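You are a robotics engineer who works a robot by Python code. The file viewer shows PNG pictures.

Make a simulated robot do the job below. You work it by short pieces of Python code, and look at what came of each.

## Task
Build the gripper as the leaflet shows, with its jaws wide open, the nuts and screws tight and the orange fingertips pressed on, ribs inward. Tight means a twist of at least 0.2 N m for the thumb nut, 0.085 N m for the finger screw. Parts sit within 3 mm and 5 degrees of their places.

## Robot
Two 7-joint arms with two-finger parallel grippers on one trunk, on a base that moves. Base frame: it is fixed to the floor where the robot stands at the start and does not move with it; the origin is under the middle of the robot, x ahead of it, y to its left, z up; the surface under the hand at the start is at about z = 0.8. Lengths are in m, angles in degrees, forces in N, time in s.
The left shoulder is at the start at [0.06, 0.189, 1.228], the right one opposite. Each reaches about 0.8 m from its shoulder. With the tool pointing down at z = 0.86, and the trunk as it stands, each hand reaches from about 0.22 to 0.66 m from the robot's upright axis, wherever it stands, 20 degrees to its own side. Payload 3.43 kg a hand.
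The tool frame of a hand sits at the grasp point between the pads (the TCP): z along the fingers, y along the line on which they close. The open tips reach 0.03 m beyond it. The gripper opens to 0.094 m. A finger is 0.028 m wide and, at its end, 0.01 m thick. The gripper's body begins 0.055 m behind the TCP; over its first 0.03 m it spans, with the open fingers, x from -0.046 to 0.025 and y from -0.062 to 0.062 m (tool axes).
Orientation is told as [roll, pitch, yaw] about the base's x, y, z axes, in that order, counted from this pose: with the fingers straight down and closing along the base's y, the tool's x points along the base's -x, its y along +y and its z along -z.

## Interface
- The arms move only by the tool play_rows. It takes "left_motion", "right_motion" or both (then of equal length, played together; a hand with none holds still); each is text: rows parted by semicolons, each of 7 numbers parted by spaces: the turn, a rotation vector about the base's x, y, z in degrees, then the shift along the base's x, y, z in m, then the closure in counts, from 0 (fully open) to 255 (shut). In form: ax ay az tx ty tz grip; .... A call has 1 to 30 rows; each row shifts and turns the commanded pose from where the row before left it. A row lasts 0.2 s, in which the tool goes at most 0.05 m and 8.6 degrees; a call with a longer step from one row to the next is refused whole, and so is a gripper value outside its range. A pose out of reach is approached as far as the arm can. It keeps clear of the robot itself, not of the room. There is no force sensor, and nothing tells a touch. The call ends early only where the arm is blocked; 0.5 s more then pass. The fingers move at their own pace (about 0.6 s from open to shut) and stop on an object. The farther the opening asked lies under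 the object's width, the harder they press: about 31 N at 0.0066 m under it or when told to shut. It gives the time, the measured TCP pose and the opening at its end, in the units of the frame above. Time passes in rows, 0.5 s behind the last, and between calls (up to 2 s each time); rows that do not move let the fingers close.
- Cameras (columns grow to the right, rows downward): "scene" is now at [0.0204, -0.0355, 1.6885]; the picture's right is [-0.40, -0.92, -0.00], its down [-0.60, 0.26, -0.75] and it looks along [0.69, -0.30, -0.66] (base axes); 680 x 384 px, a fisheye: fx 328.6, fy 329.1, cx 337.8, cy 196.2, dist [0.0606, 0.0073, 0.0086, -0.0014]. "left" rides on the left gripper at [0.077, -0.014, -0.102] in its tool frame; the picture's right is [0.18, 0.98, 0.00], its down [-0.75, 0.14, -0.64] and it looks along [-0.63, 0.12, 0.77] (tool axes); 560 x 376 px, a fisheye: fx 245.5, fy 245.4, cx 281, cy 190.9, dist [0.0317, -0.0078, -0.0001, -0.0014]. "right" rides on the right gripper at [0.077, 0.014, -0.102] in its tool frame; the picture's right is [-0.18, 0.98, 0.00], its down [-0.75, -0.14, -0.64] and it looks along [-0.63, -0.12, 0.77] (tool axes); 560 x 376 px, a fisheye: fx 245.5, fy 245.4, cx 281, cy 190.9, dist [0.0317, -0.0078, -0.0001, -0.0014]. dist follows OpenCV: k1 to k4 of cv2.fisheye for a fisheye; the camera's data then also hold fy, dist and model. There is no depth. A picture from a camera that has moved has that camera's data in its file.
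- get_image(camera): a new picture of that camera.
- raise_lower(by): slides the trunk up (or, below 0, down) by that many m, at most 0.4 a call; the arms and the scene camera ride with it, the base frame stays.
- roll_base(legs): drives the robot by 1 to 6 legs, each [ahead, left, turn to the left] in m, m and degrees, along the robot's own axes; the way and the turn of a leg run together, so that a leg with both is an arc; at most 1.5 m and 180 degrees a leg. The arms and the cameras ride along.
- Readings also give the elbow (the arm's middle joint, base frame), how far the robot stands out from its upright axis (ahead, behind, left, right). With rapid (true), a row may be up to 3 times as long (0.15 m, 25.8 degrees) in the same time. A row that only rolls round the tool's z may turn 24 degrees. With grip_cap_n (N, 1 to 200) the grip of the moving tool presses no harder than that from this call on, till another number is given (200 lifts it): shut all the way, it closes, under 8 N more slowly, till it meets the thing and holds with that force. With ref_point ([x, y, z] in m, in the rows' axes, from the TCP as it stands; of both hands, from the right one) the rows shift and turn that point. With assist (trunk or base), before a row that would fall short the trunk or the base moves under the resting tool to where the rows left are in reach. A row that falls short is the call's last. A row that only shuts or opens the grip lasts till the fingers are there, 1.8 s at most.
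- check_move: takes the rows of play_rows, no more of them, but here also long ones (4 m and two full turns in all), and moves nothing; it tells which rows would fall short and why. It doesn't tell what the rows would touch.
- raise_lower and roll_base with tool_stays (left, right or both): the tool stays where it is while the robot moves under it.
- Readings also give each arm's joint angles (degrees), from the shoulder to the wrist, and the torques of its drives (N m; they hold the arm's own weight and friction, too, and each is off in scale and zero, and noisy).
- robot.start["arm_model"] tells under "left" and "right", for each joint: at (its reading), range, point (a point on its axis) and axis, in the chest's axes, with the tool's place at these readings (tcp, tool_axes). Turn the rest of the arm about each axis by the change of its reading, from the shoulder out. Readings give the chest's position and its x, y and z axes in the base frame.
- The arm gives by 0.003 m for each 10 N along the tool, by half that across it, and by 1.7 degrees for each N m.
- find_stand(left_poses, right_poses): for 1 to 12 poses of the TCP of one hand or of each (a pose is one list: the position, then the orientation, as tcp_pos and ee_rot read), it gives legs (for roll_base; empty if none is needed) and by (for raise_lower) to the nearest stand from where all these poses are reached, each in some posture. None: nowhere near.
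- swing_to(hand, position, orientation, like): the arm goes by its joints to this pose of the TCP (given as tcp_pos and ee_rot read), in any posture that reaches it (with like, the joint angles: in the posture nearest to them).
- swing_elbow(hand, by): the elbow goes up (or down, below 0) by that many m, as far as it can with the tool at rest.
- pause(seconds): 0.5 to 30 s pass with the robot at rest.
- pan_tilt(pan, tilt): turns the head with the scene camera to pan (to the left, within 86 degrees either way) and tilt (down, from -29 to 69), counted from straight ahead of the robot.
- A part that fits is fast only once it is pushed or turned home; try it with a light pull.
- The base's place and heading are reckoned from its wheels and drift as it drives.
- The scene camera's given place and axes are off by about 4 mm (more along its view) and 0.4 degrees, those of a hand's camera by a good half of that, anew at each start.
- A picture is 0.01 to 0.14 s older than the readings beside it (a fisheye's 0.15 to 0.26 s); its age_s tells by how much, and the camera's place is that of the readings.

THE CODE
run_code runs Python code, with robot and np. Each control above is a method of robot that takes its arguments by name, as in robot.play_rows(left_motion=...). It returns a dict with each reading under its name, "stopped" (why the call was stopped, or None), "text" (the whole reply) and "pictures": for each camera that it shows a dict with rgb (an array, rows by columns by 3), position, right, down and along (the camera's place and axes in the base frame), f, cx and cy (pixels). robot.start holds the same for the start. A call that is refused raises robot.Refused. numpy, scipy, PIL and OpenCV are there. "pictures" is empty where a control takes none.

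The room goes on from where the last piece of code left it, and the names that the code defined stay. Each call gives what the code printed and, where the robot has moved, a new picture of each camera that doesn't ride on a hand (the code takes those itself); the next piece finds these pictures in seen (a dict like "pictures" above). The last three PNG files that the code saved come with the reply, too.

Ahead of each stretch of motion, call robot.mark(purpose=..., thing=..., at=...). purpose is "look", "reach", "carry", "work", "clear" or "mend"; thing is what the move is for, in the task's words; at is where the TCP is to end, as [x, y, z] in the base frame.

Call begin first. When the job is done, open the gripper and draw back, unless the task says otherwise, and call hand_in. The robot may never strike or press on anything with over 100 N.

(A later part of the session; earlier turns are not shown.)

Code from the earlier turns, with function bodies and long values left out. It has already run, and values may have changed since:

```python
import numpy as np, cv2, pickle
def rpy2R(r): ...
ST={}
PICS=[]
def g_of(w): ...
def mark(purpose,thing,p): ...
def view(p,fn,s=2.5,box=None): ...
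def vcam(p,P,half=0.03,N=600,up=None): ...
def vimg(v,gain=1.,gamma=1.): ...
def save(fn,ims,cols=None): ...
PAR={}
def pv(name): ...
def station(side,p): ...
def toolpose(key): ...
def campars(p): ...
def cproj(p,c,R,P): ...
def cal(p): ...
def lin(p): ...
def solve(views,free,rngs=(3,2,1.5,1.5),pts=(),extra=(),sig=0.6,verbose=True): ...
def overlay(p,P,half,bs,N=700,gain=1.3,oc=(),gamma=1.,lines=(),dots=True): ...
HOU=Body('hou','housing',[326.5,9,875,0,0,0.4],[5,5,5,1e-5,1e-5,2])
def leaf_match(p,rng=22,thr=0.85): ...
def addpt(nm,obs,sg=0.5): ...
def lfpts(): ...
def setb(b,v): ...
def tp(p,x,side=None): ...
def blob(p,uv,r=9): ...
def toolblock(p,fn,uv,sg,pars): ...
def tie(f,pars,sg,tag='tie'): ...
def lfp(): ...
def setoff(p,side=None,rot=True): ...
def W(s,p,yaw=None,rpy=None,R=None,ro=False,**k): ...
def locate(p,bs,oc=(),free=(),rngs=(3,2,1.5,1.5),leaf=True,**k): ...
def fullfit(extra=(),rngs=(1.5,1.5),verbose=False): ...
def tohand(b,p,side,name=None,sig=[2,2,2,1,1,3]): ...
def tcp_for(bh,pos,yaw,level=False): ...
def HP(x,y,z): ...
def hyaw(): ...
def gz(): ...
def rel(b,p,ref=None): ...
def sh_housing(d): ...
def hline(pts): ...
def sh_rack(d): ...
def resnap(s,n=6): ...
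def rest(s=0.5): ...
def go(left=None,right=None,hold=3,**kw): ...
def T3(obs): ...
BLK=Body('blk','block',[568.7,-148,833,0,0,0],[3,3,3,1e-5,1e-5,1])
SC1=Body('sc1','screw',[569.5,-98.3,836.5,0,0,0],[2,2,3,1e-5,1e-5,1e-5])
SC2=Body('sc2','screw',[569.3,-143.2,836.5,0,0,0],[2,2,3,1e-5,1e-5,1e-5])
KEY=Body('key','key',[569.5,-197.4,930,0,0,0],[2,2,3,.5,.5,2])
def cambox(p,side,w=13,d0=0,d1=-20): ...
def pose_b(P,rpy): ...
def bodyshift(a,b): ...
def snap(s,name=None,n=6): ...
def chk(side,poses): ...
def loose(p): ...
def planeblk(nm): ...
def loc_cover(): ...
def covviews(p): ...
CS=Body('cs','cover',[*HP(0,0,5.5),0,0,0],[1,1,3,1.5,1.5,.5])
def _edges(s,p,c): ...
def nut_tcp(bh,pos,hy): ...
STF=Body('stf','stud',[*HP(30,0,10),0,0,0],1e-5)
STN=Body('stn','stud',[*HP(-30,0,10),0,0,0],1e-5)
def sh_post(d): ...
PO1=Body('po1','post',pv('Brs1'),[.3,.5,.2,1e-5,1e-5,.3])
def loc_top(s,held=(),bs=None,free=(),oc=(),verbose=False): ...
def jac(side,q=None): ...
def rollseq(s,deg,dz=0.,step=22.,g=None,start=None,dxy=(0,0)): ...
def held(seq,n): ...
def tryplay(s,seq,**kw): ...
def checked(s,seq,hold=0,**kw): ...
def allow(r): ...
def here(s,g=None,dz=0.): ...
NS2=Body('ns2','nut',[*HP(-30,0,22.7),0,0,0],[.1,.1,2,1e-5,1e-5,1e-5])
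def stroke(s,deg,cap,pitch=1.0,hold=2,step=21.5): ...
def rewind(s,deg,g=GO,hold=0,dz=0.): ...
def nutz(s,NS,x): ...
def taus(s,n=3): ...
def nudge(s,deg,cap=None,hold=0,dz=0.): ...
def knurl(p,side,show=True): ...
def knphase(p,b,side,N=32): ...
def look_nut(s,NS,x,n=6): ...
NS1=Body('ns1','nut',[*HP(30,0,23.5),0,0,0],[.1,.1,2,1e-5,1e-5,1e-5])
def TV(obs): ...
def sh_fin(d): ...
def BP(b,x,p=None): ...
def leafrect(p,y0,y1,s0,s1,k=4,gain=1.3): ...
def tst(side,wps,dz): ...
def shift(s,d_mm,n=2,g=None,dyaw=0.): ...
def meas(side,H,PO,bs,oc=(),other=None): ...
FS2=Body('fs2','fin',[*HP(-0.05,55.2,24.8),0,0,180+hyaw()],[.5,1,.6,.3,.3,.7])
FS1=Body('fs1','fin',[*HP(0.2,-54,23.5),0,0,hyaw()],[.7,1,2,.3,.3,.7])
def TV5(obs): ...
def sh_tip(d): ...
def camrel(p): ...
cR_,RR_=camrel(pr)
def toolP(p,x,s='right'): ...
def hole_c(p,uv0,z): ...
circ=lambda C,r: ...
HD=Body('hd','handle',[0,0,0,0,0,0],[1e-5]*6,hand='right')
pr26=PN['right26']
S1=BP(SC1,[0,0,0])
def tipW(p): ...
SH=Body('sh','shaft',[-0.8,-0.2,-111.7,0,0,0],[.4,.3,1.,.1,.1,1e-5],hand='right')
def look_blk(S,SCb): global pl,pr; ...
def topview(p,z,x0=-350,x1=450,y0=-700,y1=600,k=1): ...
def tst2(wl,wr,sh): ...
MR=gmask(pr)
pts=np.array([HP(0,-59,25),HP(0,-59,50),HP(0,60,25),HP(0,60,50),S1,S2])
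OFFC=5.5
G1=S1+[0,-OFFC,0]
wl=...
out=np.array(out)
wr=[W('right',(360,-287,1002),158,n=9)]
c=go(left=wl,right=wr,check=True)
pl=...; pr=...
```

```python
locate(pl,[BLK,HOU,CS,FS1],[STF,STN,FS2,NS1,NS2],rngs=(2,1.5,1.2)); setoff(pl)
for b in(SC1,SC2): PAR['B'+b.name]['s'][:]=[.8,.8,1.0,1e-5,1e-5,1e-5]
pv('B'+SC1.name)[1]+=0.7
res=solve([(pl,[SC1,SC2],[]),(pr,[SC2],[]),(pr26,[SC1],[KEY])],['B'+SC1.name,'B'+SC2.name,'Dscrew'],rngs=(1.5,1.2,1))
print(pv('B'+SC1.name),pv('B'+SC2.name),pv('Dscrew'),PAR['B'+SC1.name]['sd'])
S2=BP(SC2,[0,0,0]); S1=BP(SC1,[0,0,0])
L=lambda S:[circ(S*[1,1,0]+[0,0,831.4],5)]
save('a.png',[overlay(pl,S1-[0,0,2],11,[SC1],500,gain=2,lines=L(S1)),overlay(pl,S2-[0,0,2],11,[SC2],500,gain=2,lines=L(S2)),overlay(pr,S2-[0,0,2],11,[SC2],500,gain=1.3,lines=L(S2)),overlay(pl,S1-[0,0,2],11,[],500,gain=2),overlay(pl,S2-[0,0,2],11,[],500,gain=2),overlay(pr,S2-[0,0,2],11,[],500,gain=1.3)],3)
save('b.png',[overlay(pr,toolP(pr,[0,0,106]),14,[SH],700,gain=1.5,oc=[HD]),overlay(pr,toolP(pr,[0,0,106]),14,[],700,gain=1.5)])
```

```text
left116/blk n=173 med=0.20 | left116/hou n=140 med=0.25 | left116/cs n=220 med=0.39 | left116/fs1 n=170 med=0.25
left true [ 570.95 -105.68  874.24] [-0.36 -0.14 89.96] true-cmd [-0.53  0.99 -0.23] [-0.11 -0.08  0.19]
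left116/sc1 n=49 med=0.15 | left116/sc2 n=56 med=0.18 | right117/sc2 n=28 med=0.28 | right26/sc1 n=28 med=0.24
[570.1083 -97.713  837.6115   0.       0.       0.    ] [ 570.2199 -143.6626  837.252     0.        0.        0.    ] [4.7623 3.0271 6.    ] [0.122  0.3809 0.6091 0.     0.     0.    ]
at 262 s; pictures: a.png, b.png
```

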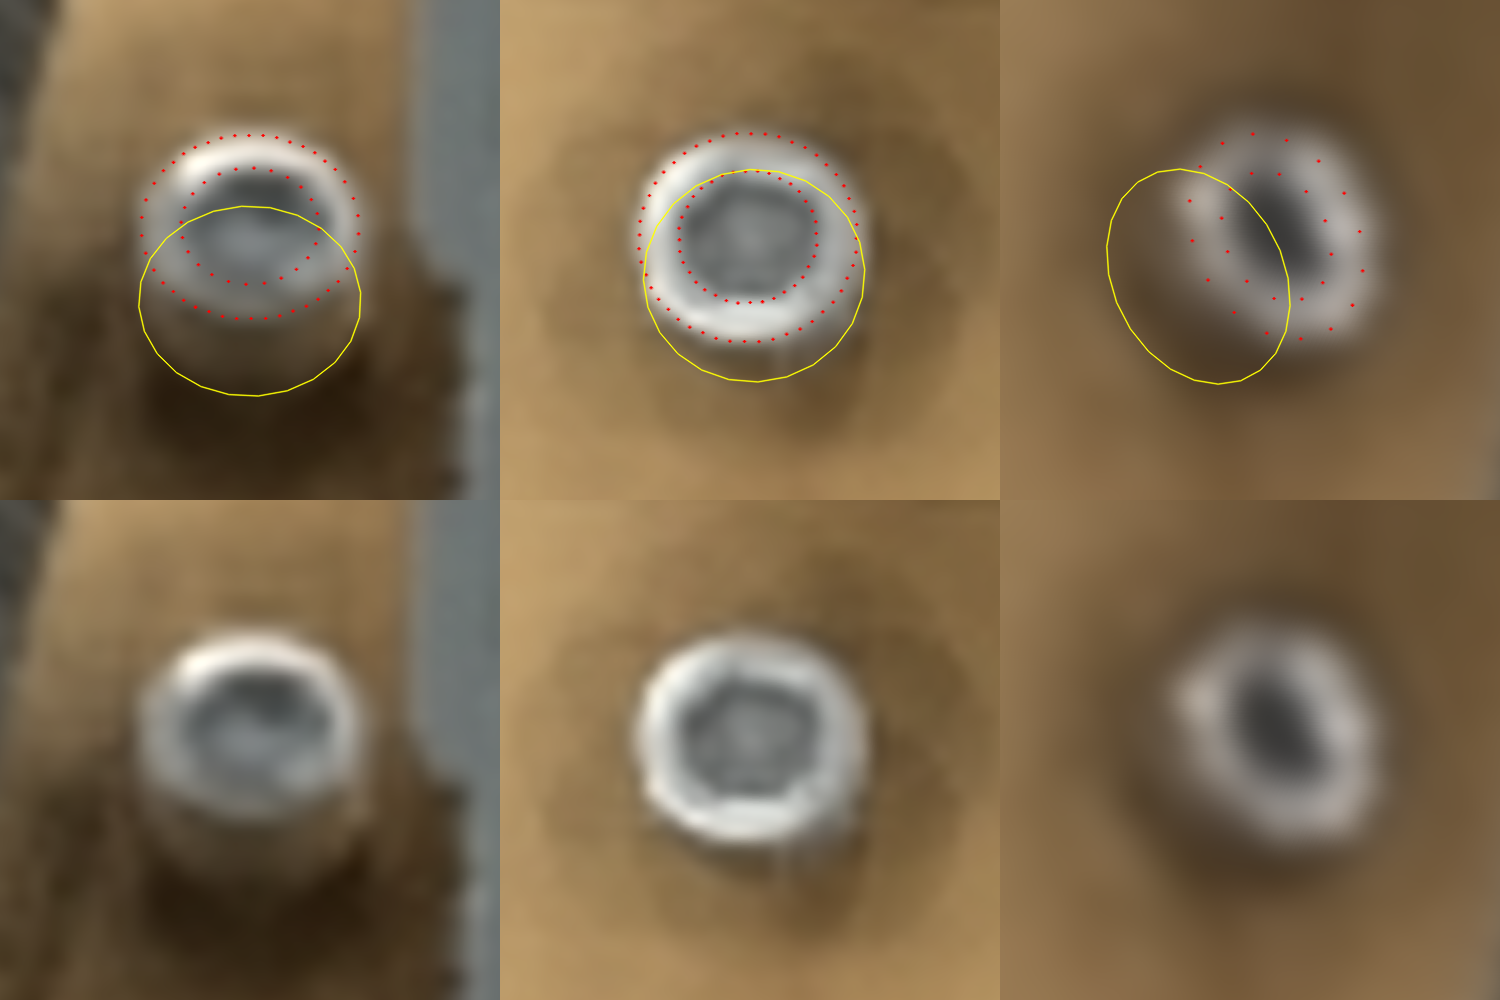

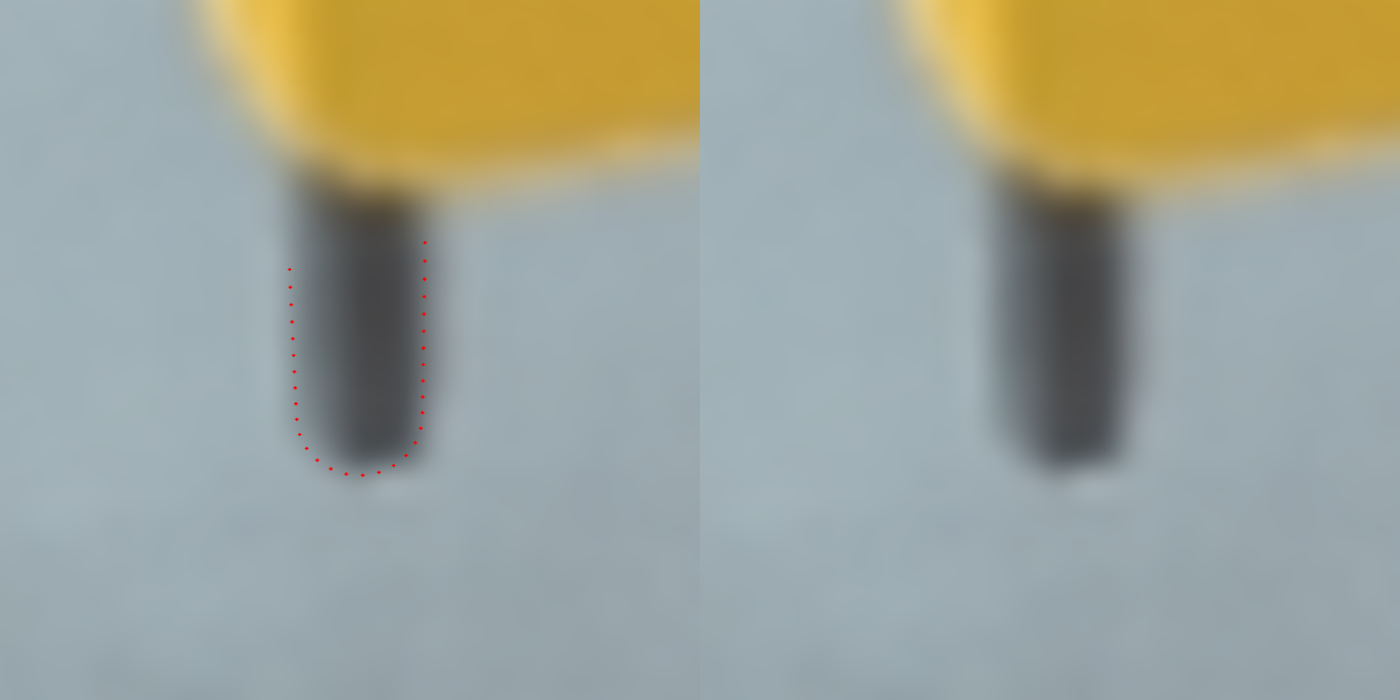

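```python
G1=S1+[0,-OFFC,0]; G1[2]=862.4
r=go(left=[W('left',G1+[0,0,6],90,n=1,ro=True),W('left',G1,90,n=2,ro=True,g=g_of(0.017))],hold=3,grip_cap_n=20)
def look_l_blk(S,SCb,fit=True):
    global pl
    pl=snap('left'); loose(pl)
    locate(pl,[BLK,HOU,CS,FS1]+([SC2] if SCb is SC1 else []),[STF,STN,FS2,NS1,NS2],rngs=(3,2,1.5,1.2),verbose=False); setoff(pl)
    a,T=toolpose(station('left',pl)); print('screw in tool',np.round(T.T@(S-a),2),'tau',ST['left']['tau'])
    save('a.png',[overlay(pl,S,22,[SCb,BLK],700,gain=2),overlay(pl,S,22,[],700,gain=2)])
look_l_blk(S1,SC1)
```

```text
left: p=[ 0.5696 -0.1026  0.8645] rpy=[ 0.   0.  90.4] open=0.0170 | meas-cmd mm=[-1.08  1.61  1.87] deg=[-0.11 -0.08  0.59]
   q=[-23.8  92.3  -5.7  54.6   0.   38.7 113.7] tau=[ -0.12 -15.56  -9.05  -3.19  -0.09  -0.26  -0.11] chest=[ 0.0387 -0.0884  1.2908] t=263.9
left true [ 569.43 -103.16  864.66] [-0.04  0.02 90.36] true-cmd [-1.21  1.05  2.03] [-0.13 -0.12  0.55]
screw in tool [-5.45 -0.7  27.05] tau [ -0.12 -15.56  -9.05  -3.19  -0.09  -0.26  -0.11]
at 264 s; pictures: scene, a.png
```

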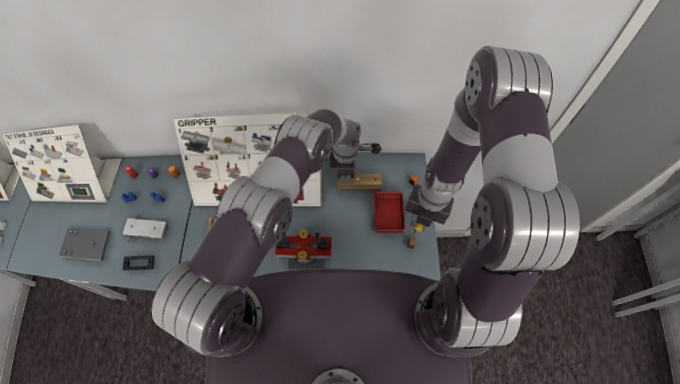

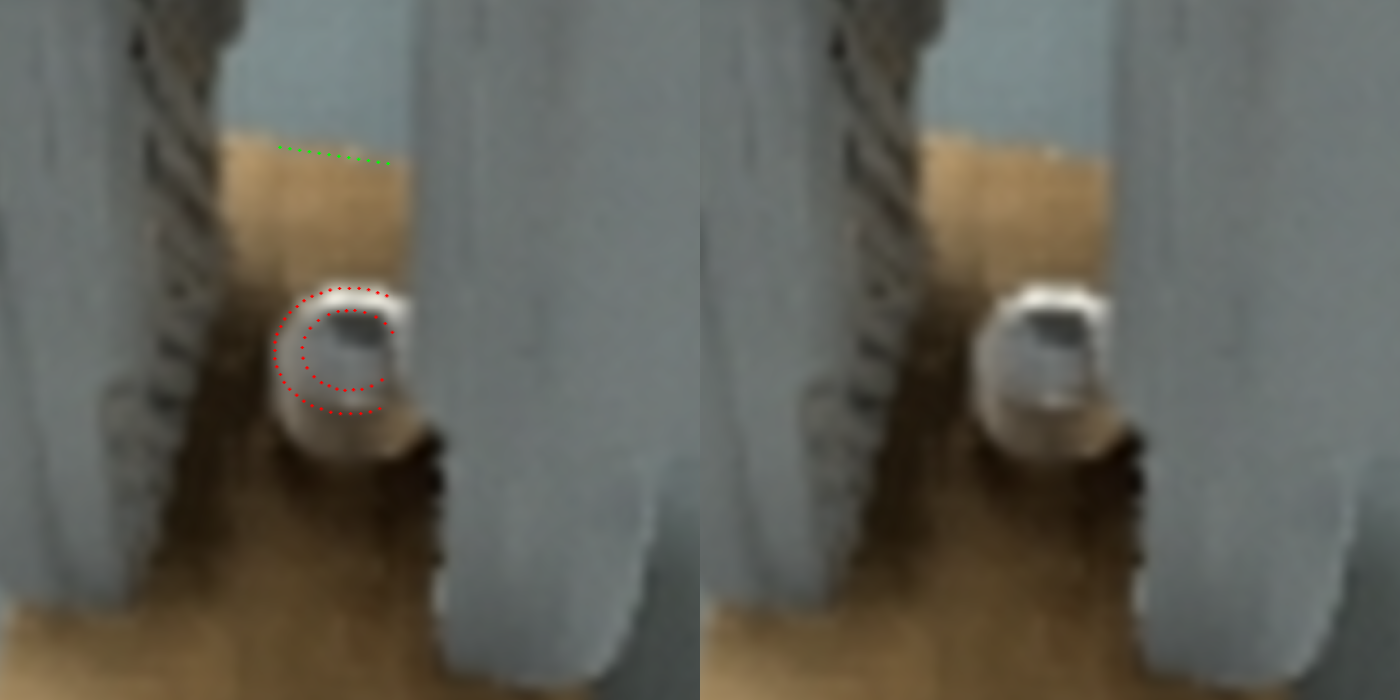

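```python
pr=snap('right'); loose(pr); locate(pr,[BLK,HOU,CS,FS1,FS2,SC2],[STF,STN,HD,SH,NS1,NS2],rngs=(2,1.5,1.2))
o=ST['left']['o']*1000
Ls=[[toolP(pl,[x,sg*(o/2+y),z],'left') for x,y,z in((14,0,10),(14,0,30),(-14,0,30))] for sg in(1,-1)]+[[toolP(pl,[14,sg*(o/2+y),30],'left') for y in(0,7)] for sg in(1,-1)]
ps=snap('scene')
save('a.png',[overlay(pr,S1+[0,-8,0],30,[BLK],700,gain=1.5,lines=Ls),overlay(pr,S1+[0,-8,0],30,[],700,gain=1.5),overlay(pr,(560,-60,900),110,[],700,gain=1.5),vimg(vcam(cal(ps),np.array([0.58,-0.07,1.0]),0.16,700),1.3)],2)
```

```text
right119/blk n=74 med=0.12 | right119/hou n=116 med=0.18 | right119/cs n=191 med=0.36 | right119/fs1 n=123 med=0.39 | right119/fs2 n=111 med=0.24 | right119/sc2 n=28 med=0.24 | right119/pts n=2 med=0.01
at 264 s; pictures: a.png
```

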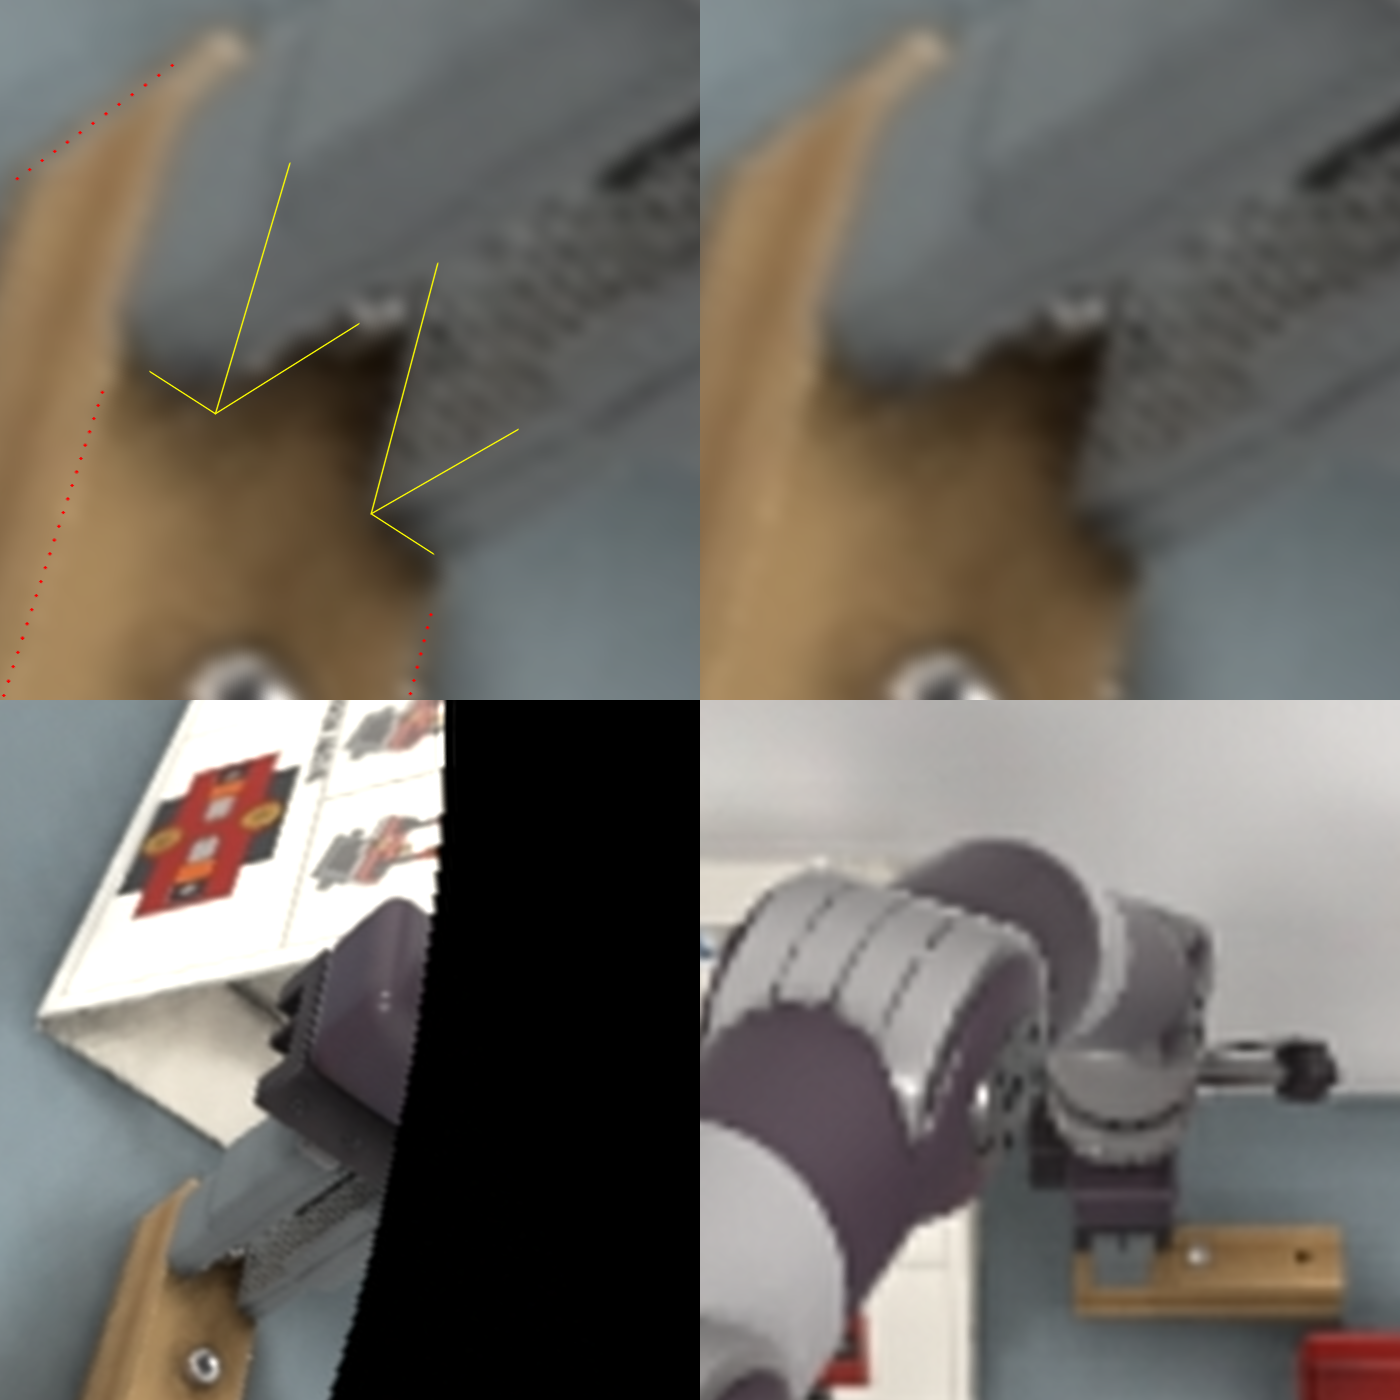

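```python
r=go(left=[shift('left',[0.5,0,1.6],n=1),dict(g=255,n=1)],hold=2)
look_l_blk(S1,SC1); pS1grasp=pl
```

```text
left: p=[ 0.5707 -0.1043  0.8639] rpy=[ 0.1  0.  90.4] open=0.0093 | meas-cmd mm=[-0.4  -0.12 -0.33] deg=[-0.11  0.02  0.59]
   q=[-23.8  92.4  -5.7  54.3   0.   38.9 113.7] tau=[  0.07 -16.44  -9.84  -3.62  -0.02  -0.06  -0.03] chest=[ 0.0388 -0.0884  1.2908] t=265.1
left true [ 570.11 -103.47  864.46] [ 0.1   0.03 90.28] true-cmd [-1.02  0.74  0.23] [-0.14  0.02  0.47]
screw in tool [-5.77 -0.07 26.85] tau [  0.07 -16.44  -9.84  -3.62  -0.02  -0.06  -0.03]
at 265 s; pictures: scene, a.png
```

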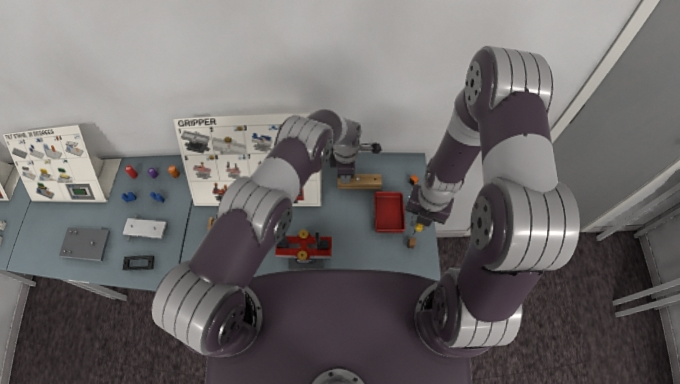

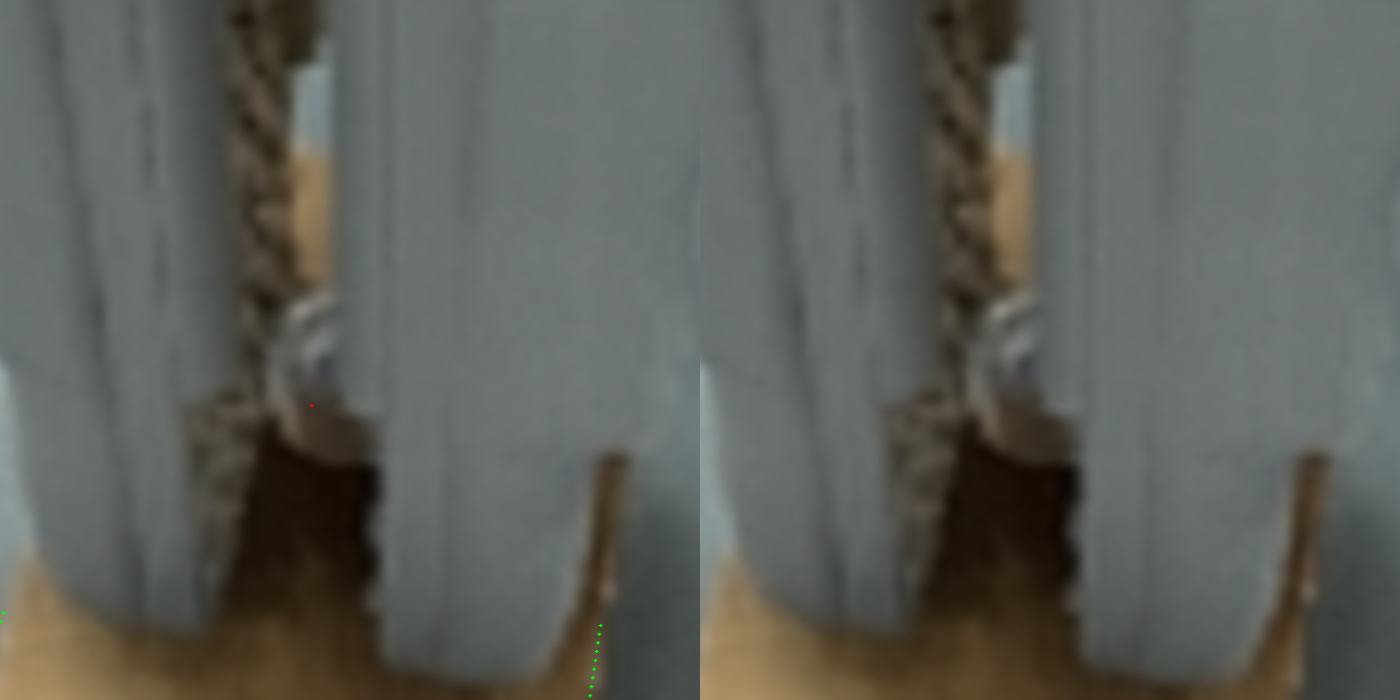

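```python
mark('carry','finger screw',(G1+[0,0,32])/1000)
r=go(left=[shift('left',[0,0,8],n=2),shift('left',[0,0,22],n=2)],hold=3)
pl=snap('left'); loose(pl); locate(pl,[BLK,HOU,CS,FS1,SC2],[STF,STN,FS2,NS1,NS2],rngs=(3,2,1.5,1.2),verbose=False); setoff(pl)
pr=snap('right'); loose(pr); locate(pr,[BLK,HOU,CS,FS1,FS2,SC2],[STF,STN,HD,SH,NS1,NS2],rngs=(2,1.5,1.2),verbose=False)
C=toolP(pl,[-5.7,0,38],'left')
Ls=[[toolP(pl,[-5.7,0,z],'left') for z in(27,55)]]+[circ(toolP(pl,[-5.7,0,z],'left'),r_) for z,r_ in((26.9,5),(32.9,5),(44.9,3))]
save('a.png',[overlay(pl,C,18,[],700,gain=2,lines=Ls),overlay(pl,C,18,[],700,gain=2),overlay(pr,C,25,[],700,gain=1.5,lines=Ls),overlay(pr,C,25,[],700,gain=1.5)],2)
```

```text
left: p=[ 0.5711 -0.1045  0.8926] rpy=[ 0.1 -0.1 90.4] open=0.0093 | meas-cmd mm=[-0.03 -0.29 -1.63] deg=[-0.01  0.02  0.59]
   q=[-23.8  86.5  -4.9  59.8   0.   38.6 113.8] tau=[ -0.27 -17.78 -10.48  -3.76   0.05   0.01   0.01] chest=[ 0.0394 -0.0884  1.2908] t=266.6
left true [ 570.36 -103.45  894.05] [ 0.15 -0.05 90.28] true-cmd [-0.77  0.75 -0.18] [-0.07  0.07  0.47]
at 267 s; pictures: scene, a.png
```

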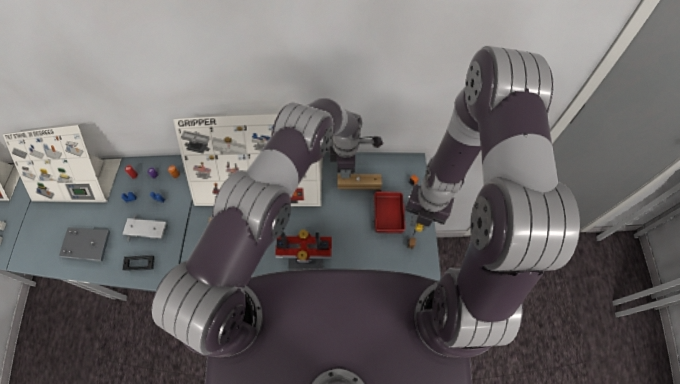

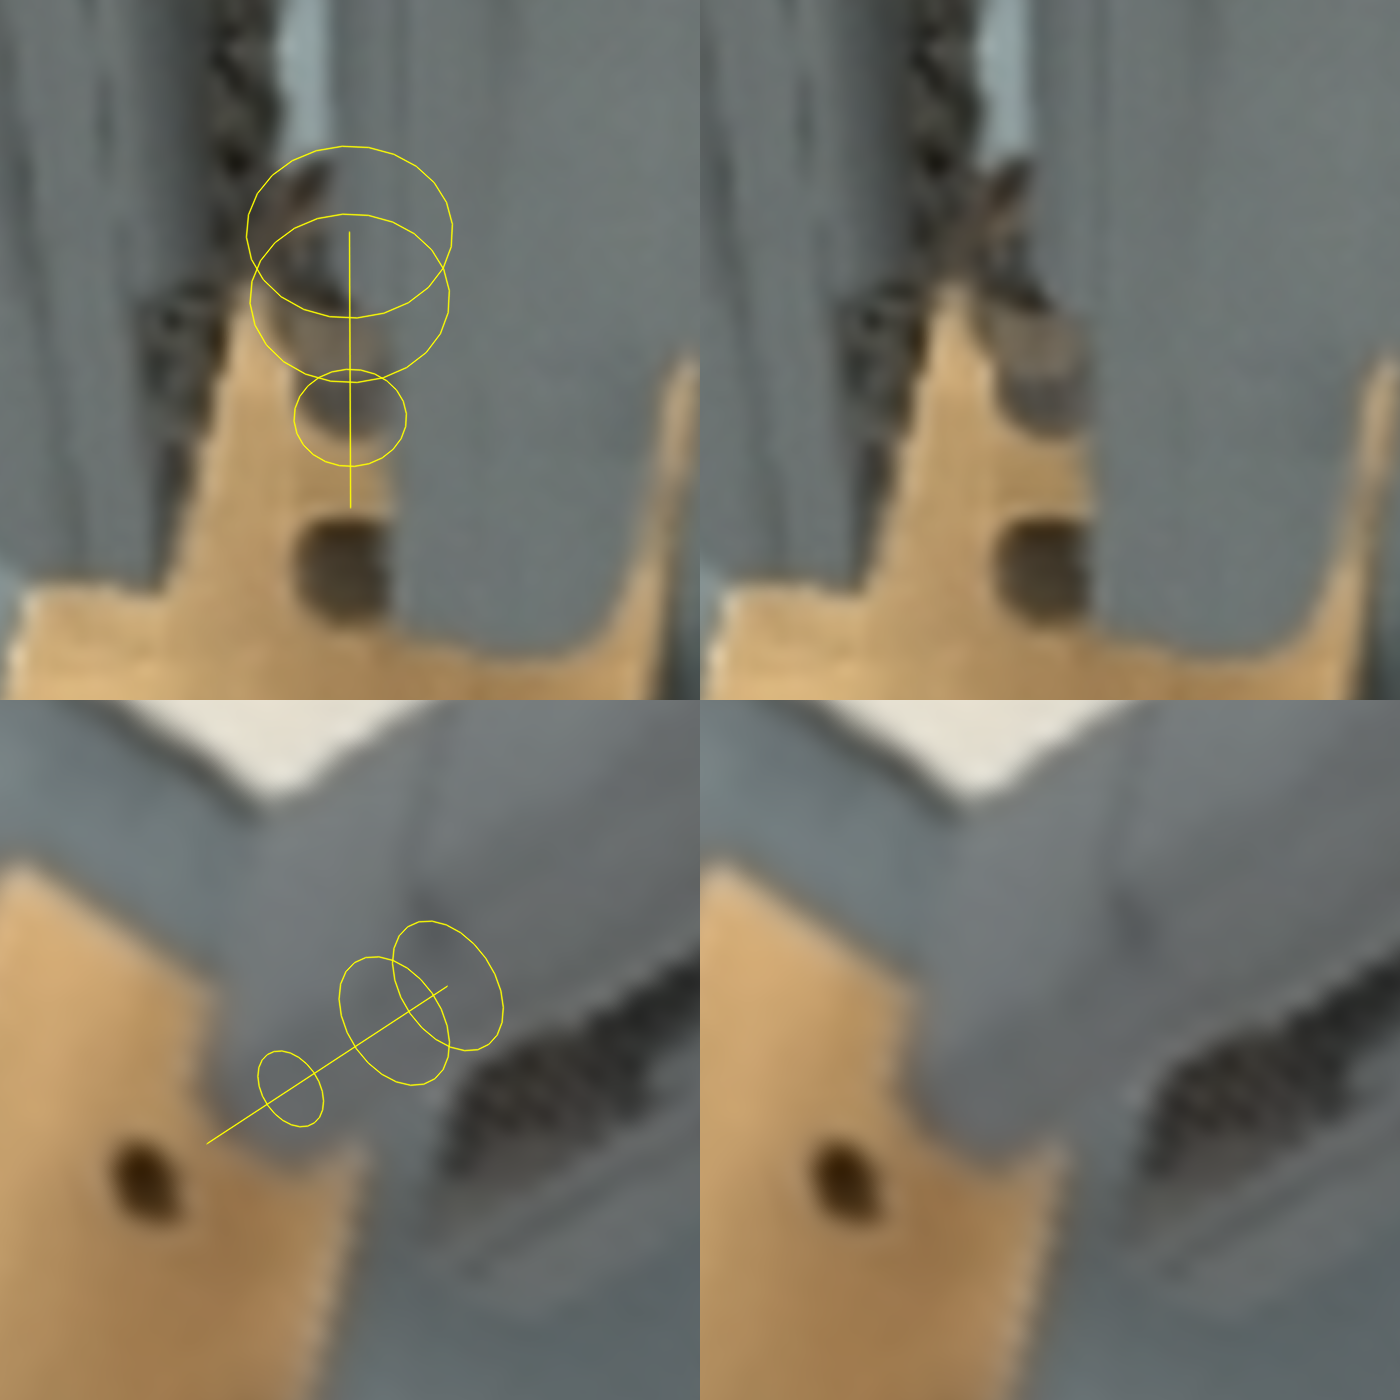

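```python
SCH=np.array([-5.7,0,42.7])   # screw tip in left tool axes
H1=BP(FS1,[0,-5,0]); print(H1)
P1=H1+[0,-5.7,42.7]
wl=[W('left',(505,-108,940),90,n=2),W('left',(385,-88,960),90,n=3),W('left',P1+[2,-14,8],90,n=2),W('left',P1+[0,-5,6],90,n=2)]
c=go(left=wl,check=True)
def look_l_post(FS,side_view=True,half=20):
    global pl,pr
    pl=snap('left'); loose(pl); locate(pl,[HOU,CS,FS1,FS2,NS1,NS2],[STF,STN],rngs=(3,2,1.5,1.2),verbose=False); setoff(pl)
    H=BP(FS,[0,-5,0]); print('tip-hole',np.round(toolP(pl,SCH,'left')-H,2),'tau',ST['left']['tau'])
    Ls=[circ(toolP(pl,SCH-[0,0,z],'left'),r_) for z,r_ in((0,2.8),(9.8,5),(15.8,5))]
    C=H+[0,0,4]
    ims=[overlay(pl,C,half,[FS,CS],700,gain=2.6,gamma=.8,lines=Ls+[circ(H,3.3)]),overlay(pl,C,half,[],700,gain=2.6,gamma=.8)]
    if side_view:
        pr=snap('right'); loose(pr); locate(pr,[BLK,HOU,CS,FS2],[STF,STN,HD,SH,NS1,NS2,FS1],rngs=(2,1.5,1.2),verbose=False)
        ims+=[overlay(pr,C+[0,0,10],40,[FS],700,gain=2,gamma=.8,lines=Ls),overlay(pr,C+[0,0,10],40,[],700,gain=2,gamma=.8)]
    save('a.png',ims,2)
if 'every row' in c['text']:
    mark('carry','finger screw',P1/1000)
    r=go(left=wl,hold=3); look_l_post(FS1); view(pl,'b.png')
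```

```text
[329.4067 -46.5489 900.2152]
every row is in reach
left: p=[ 0.3298 -0.0582  0.9478] rpy=[ 0.   0.  90.4] open=0.0093 | meas-cmd mm=[-0.41 -0.19 -1.29] deg=[0.  0.  0.4]
   q=[-34.7  49.5  18.6 119.2   0.1  -7.3 124.6] tau=[ -0.11 -11.59  -6.64  -0.11   0.     0.15   0.  ] chest=[ 0.0376 -0.0878  1.295 ] t=269.1
left true [328.21 -56.15 948.71] [-0.04  0.06 90.24] true-cmd [-1.97  1.86 -0.38] [-0.06 -0.04  0.24]
tip-hole [-1.19 -3.94  5.79] tau [ -0.11 -11.59  -6.64  -0.11   0.     0.15   0.  ]
at 269 s; pictures: scene, a.png, b.png
```

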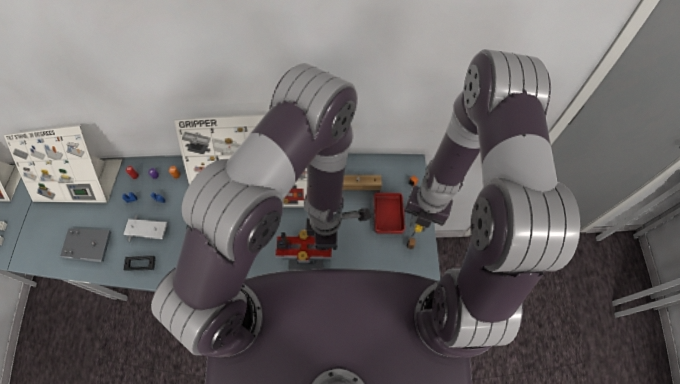

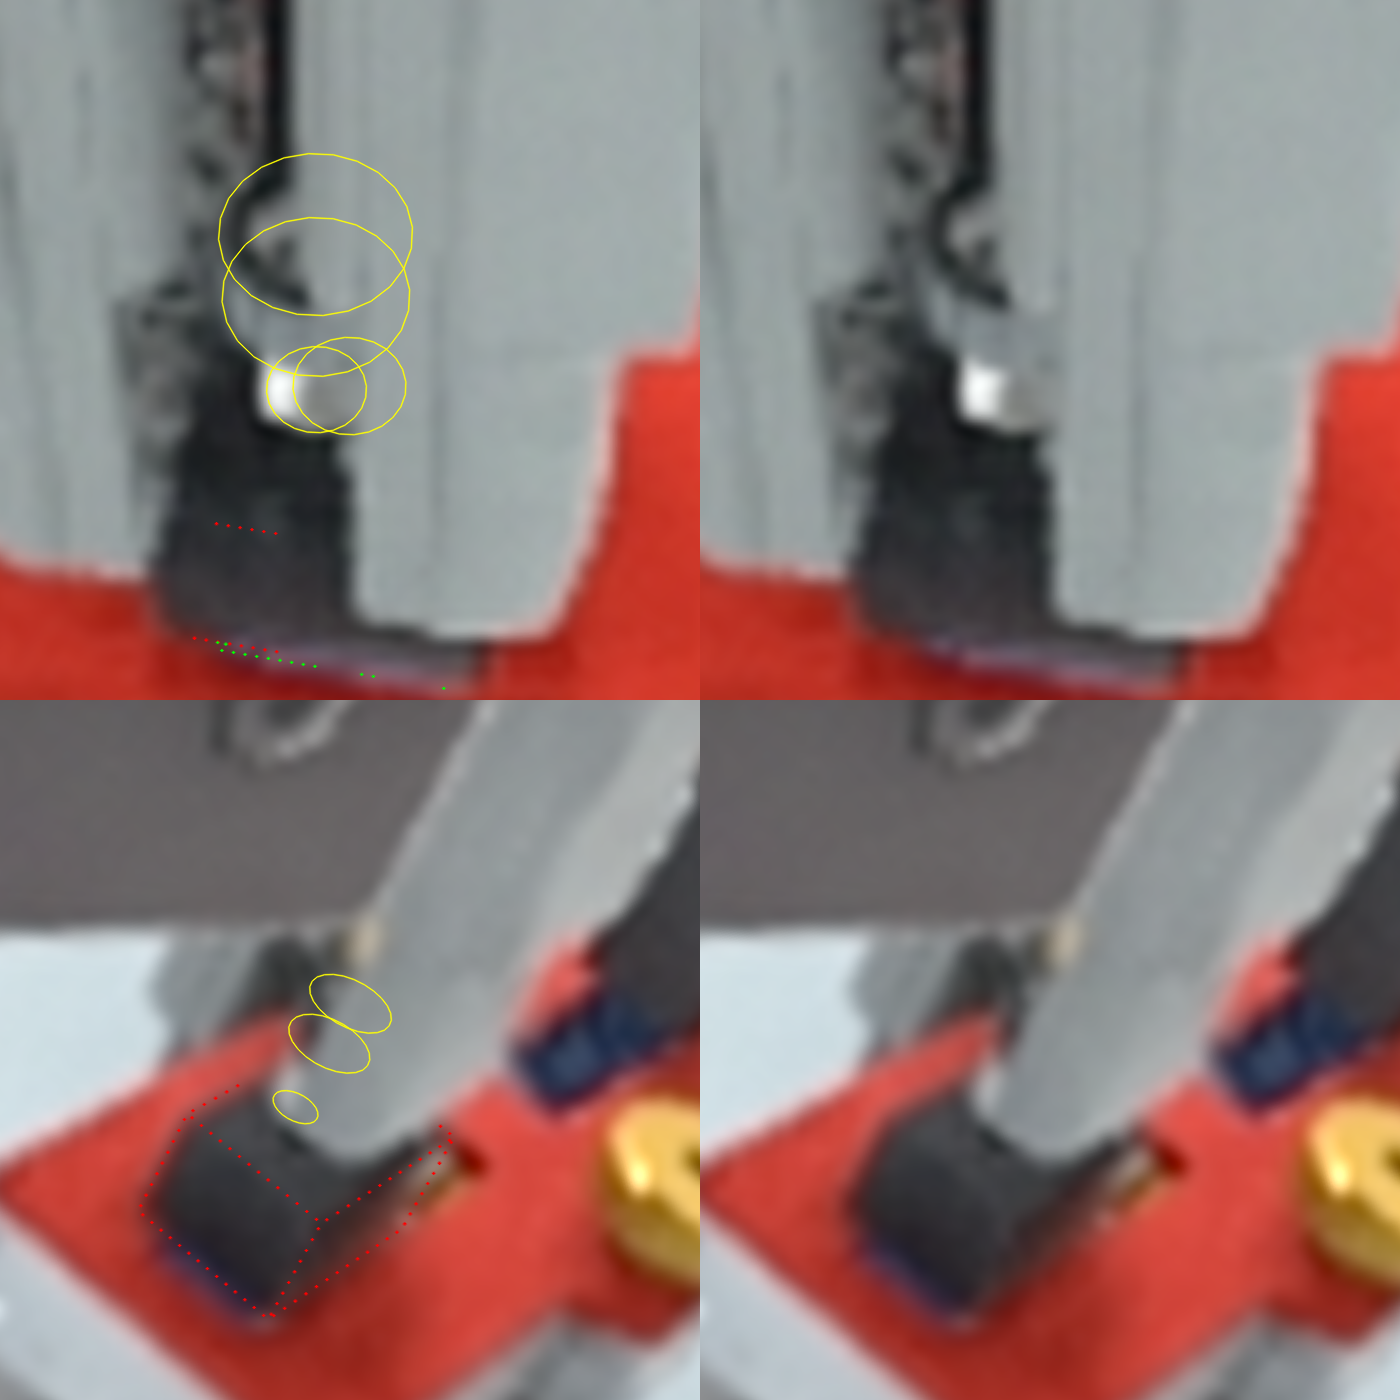

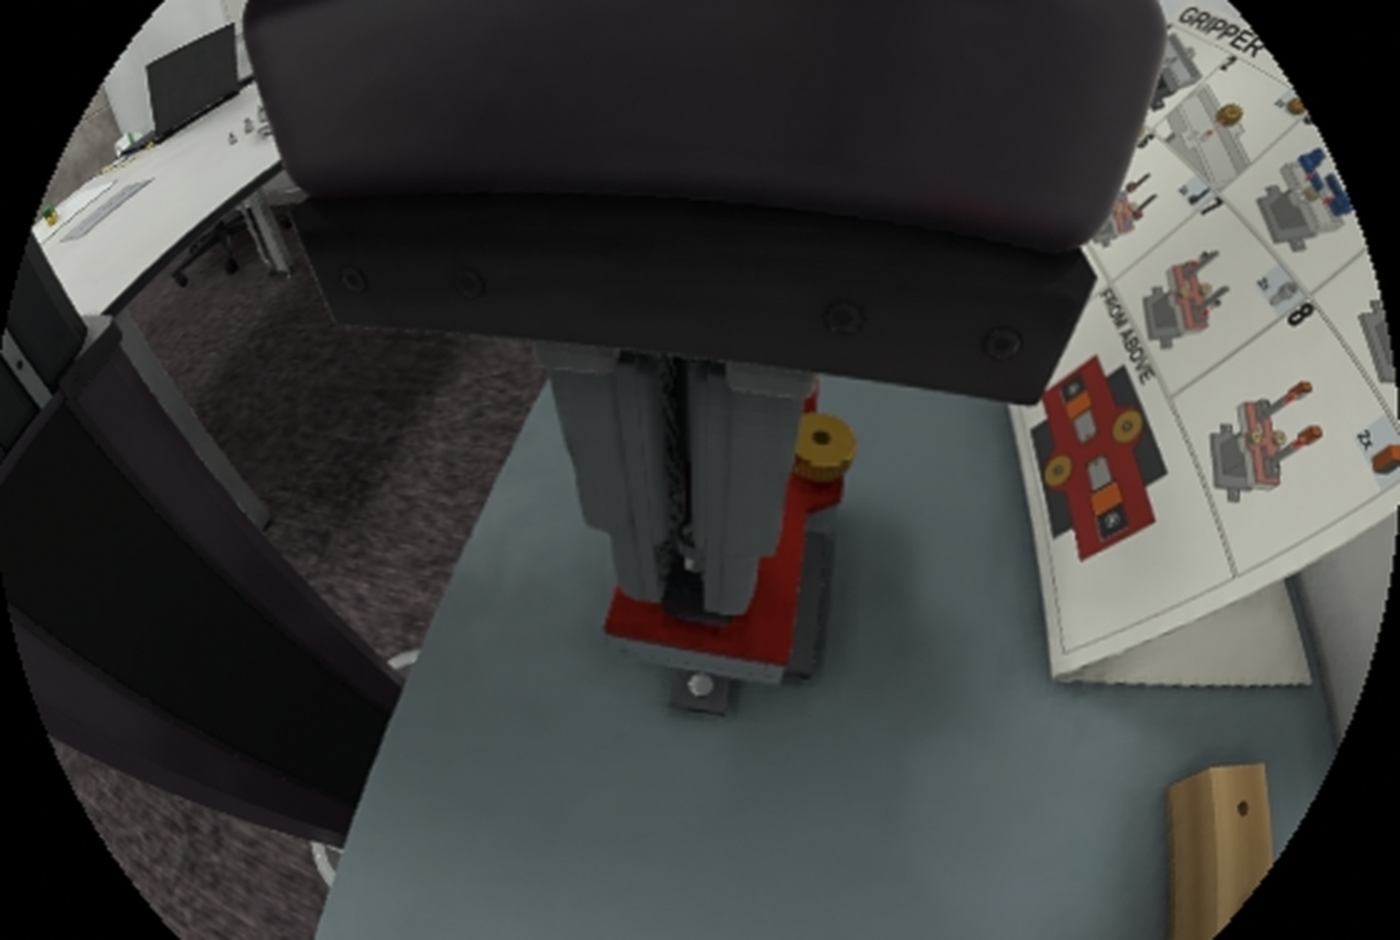

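```python
PN={p['name']:p for p in PICS}
names=['right104','left105','left114','right115','left116','right117','right119',pl.get('name')]
print([p['name'] for p in PICS[-14:]])
for n in('Bfs1','Bfs2'): PAR[n]['s'][:]=[.7,1,.7,.3,.3,.7]
vs=[]
for n in names:
    p=PN[n]; fit=[HOU,CS,FS1,FS2,NS1,NS2]+([BLK] if n!=pl['name'] else [])
    vs.append((p,fit,[STF,STN]+([HD,SH] if p['cam']=='right' else [])))
res=solve(vs,['Bfs1','Bfs2']+[campars(PN[n])[1] for n in names],rngs=(2,1.5,1.2),verbose=False)
print(rel(FS1,pl),PAR['Bfs1']['sd'],rel(FS2,pl),PAR['Bfs2']['sd'])
H1=BP(FS1,[0,-5,0]); print(H1, 'post hole',BP(PO1,[0,-5,18.2]), 'tip-hole',toolP(pl,SCH,'left')-H1)
save('a.png',[overlay(PN[n],H1,25,[FS1],500,gain=2.5,gamma=.8,oc=[FS2]) for n in['right104','right115','left116','right117','left114','left101']],3)
```

```text
['right112', 'left113', 'left114', 'right115', 'left116', 'right117', 'left118', 'right119', 'scene120', 'left121', 'left122', 'right123', 'left124', 'right125']
[ -0.3628 -54.073   24.8448   0.0066  -0.0459  -0.3434] [0.1375 0.1624 0.1076 0.194  0.1926 0.3911] [  0.3247  55.2447  24.8214  -0.0783   0.0875 179.6687] [0.1582 0.2074 0.1271 0.2064 0.1797 0.403 ]
[329.5124 -46.8869 900.6279] post hole [329.7621 -47.2695 893.6934] tip-hole [-1.3005 -3.6249  5.427 ]
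at 269 s; pictures: a.png
```

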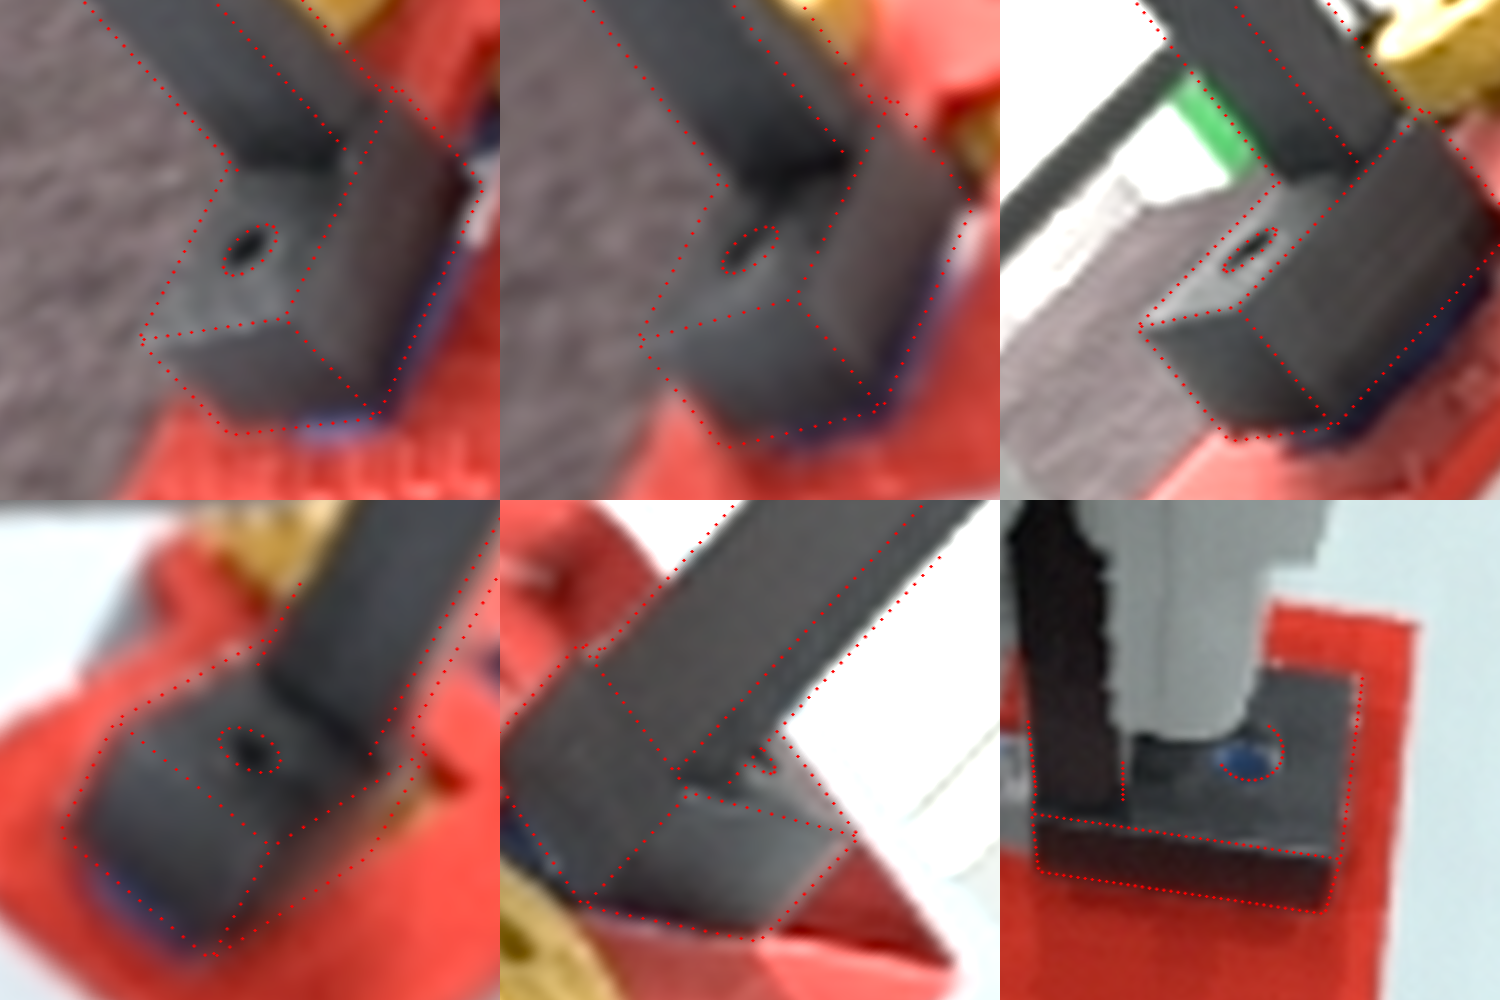

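```python
r=go(left=[shift('left',[1.4,3.45,-2.0],n=1),shift('left',[0,0,-2.2],n=1)],hold=3); look_l_post(FS1)
```

```text
left: p=[ 0.3287 -0.0544  0.9434] rpy=[ 0.   0.  90.4] open=0.0093 | meas-cmd mm=[-2.85  0.16 -1.49] deg=[0.  0.  0.4]
   q=[-33.9  50.2  18.8 118.6   0.   -7.7 123.8] tau=[ -0.09 -11.97  -6.63   0.05  -0.01   0.09   0.  ] chest=[ 0.0376 -0.0878  1.295 ] t=270.2
left true [330.46 -52.65 944.52] [ 0.01  0.08 90.25] true-cmd [-1.12  1.91 -0.38] [-0.08  0.01  0.25]
tip-hole [ 0.92 -0.12  1.18] tau [ -0.09 -11.97  -6.63   0.05  -0.01   0.09   0.  ]
at 270 s; pictures: scene, a.png
```

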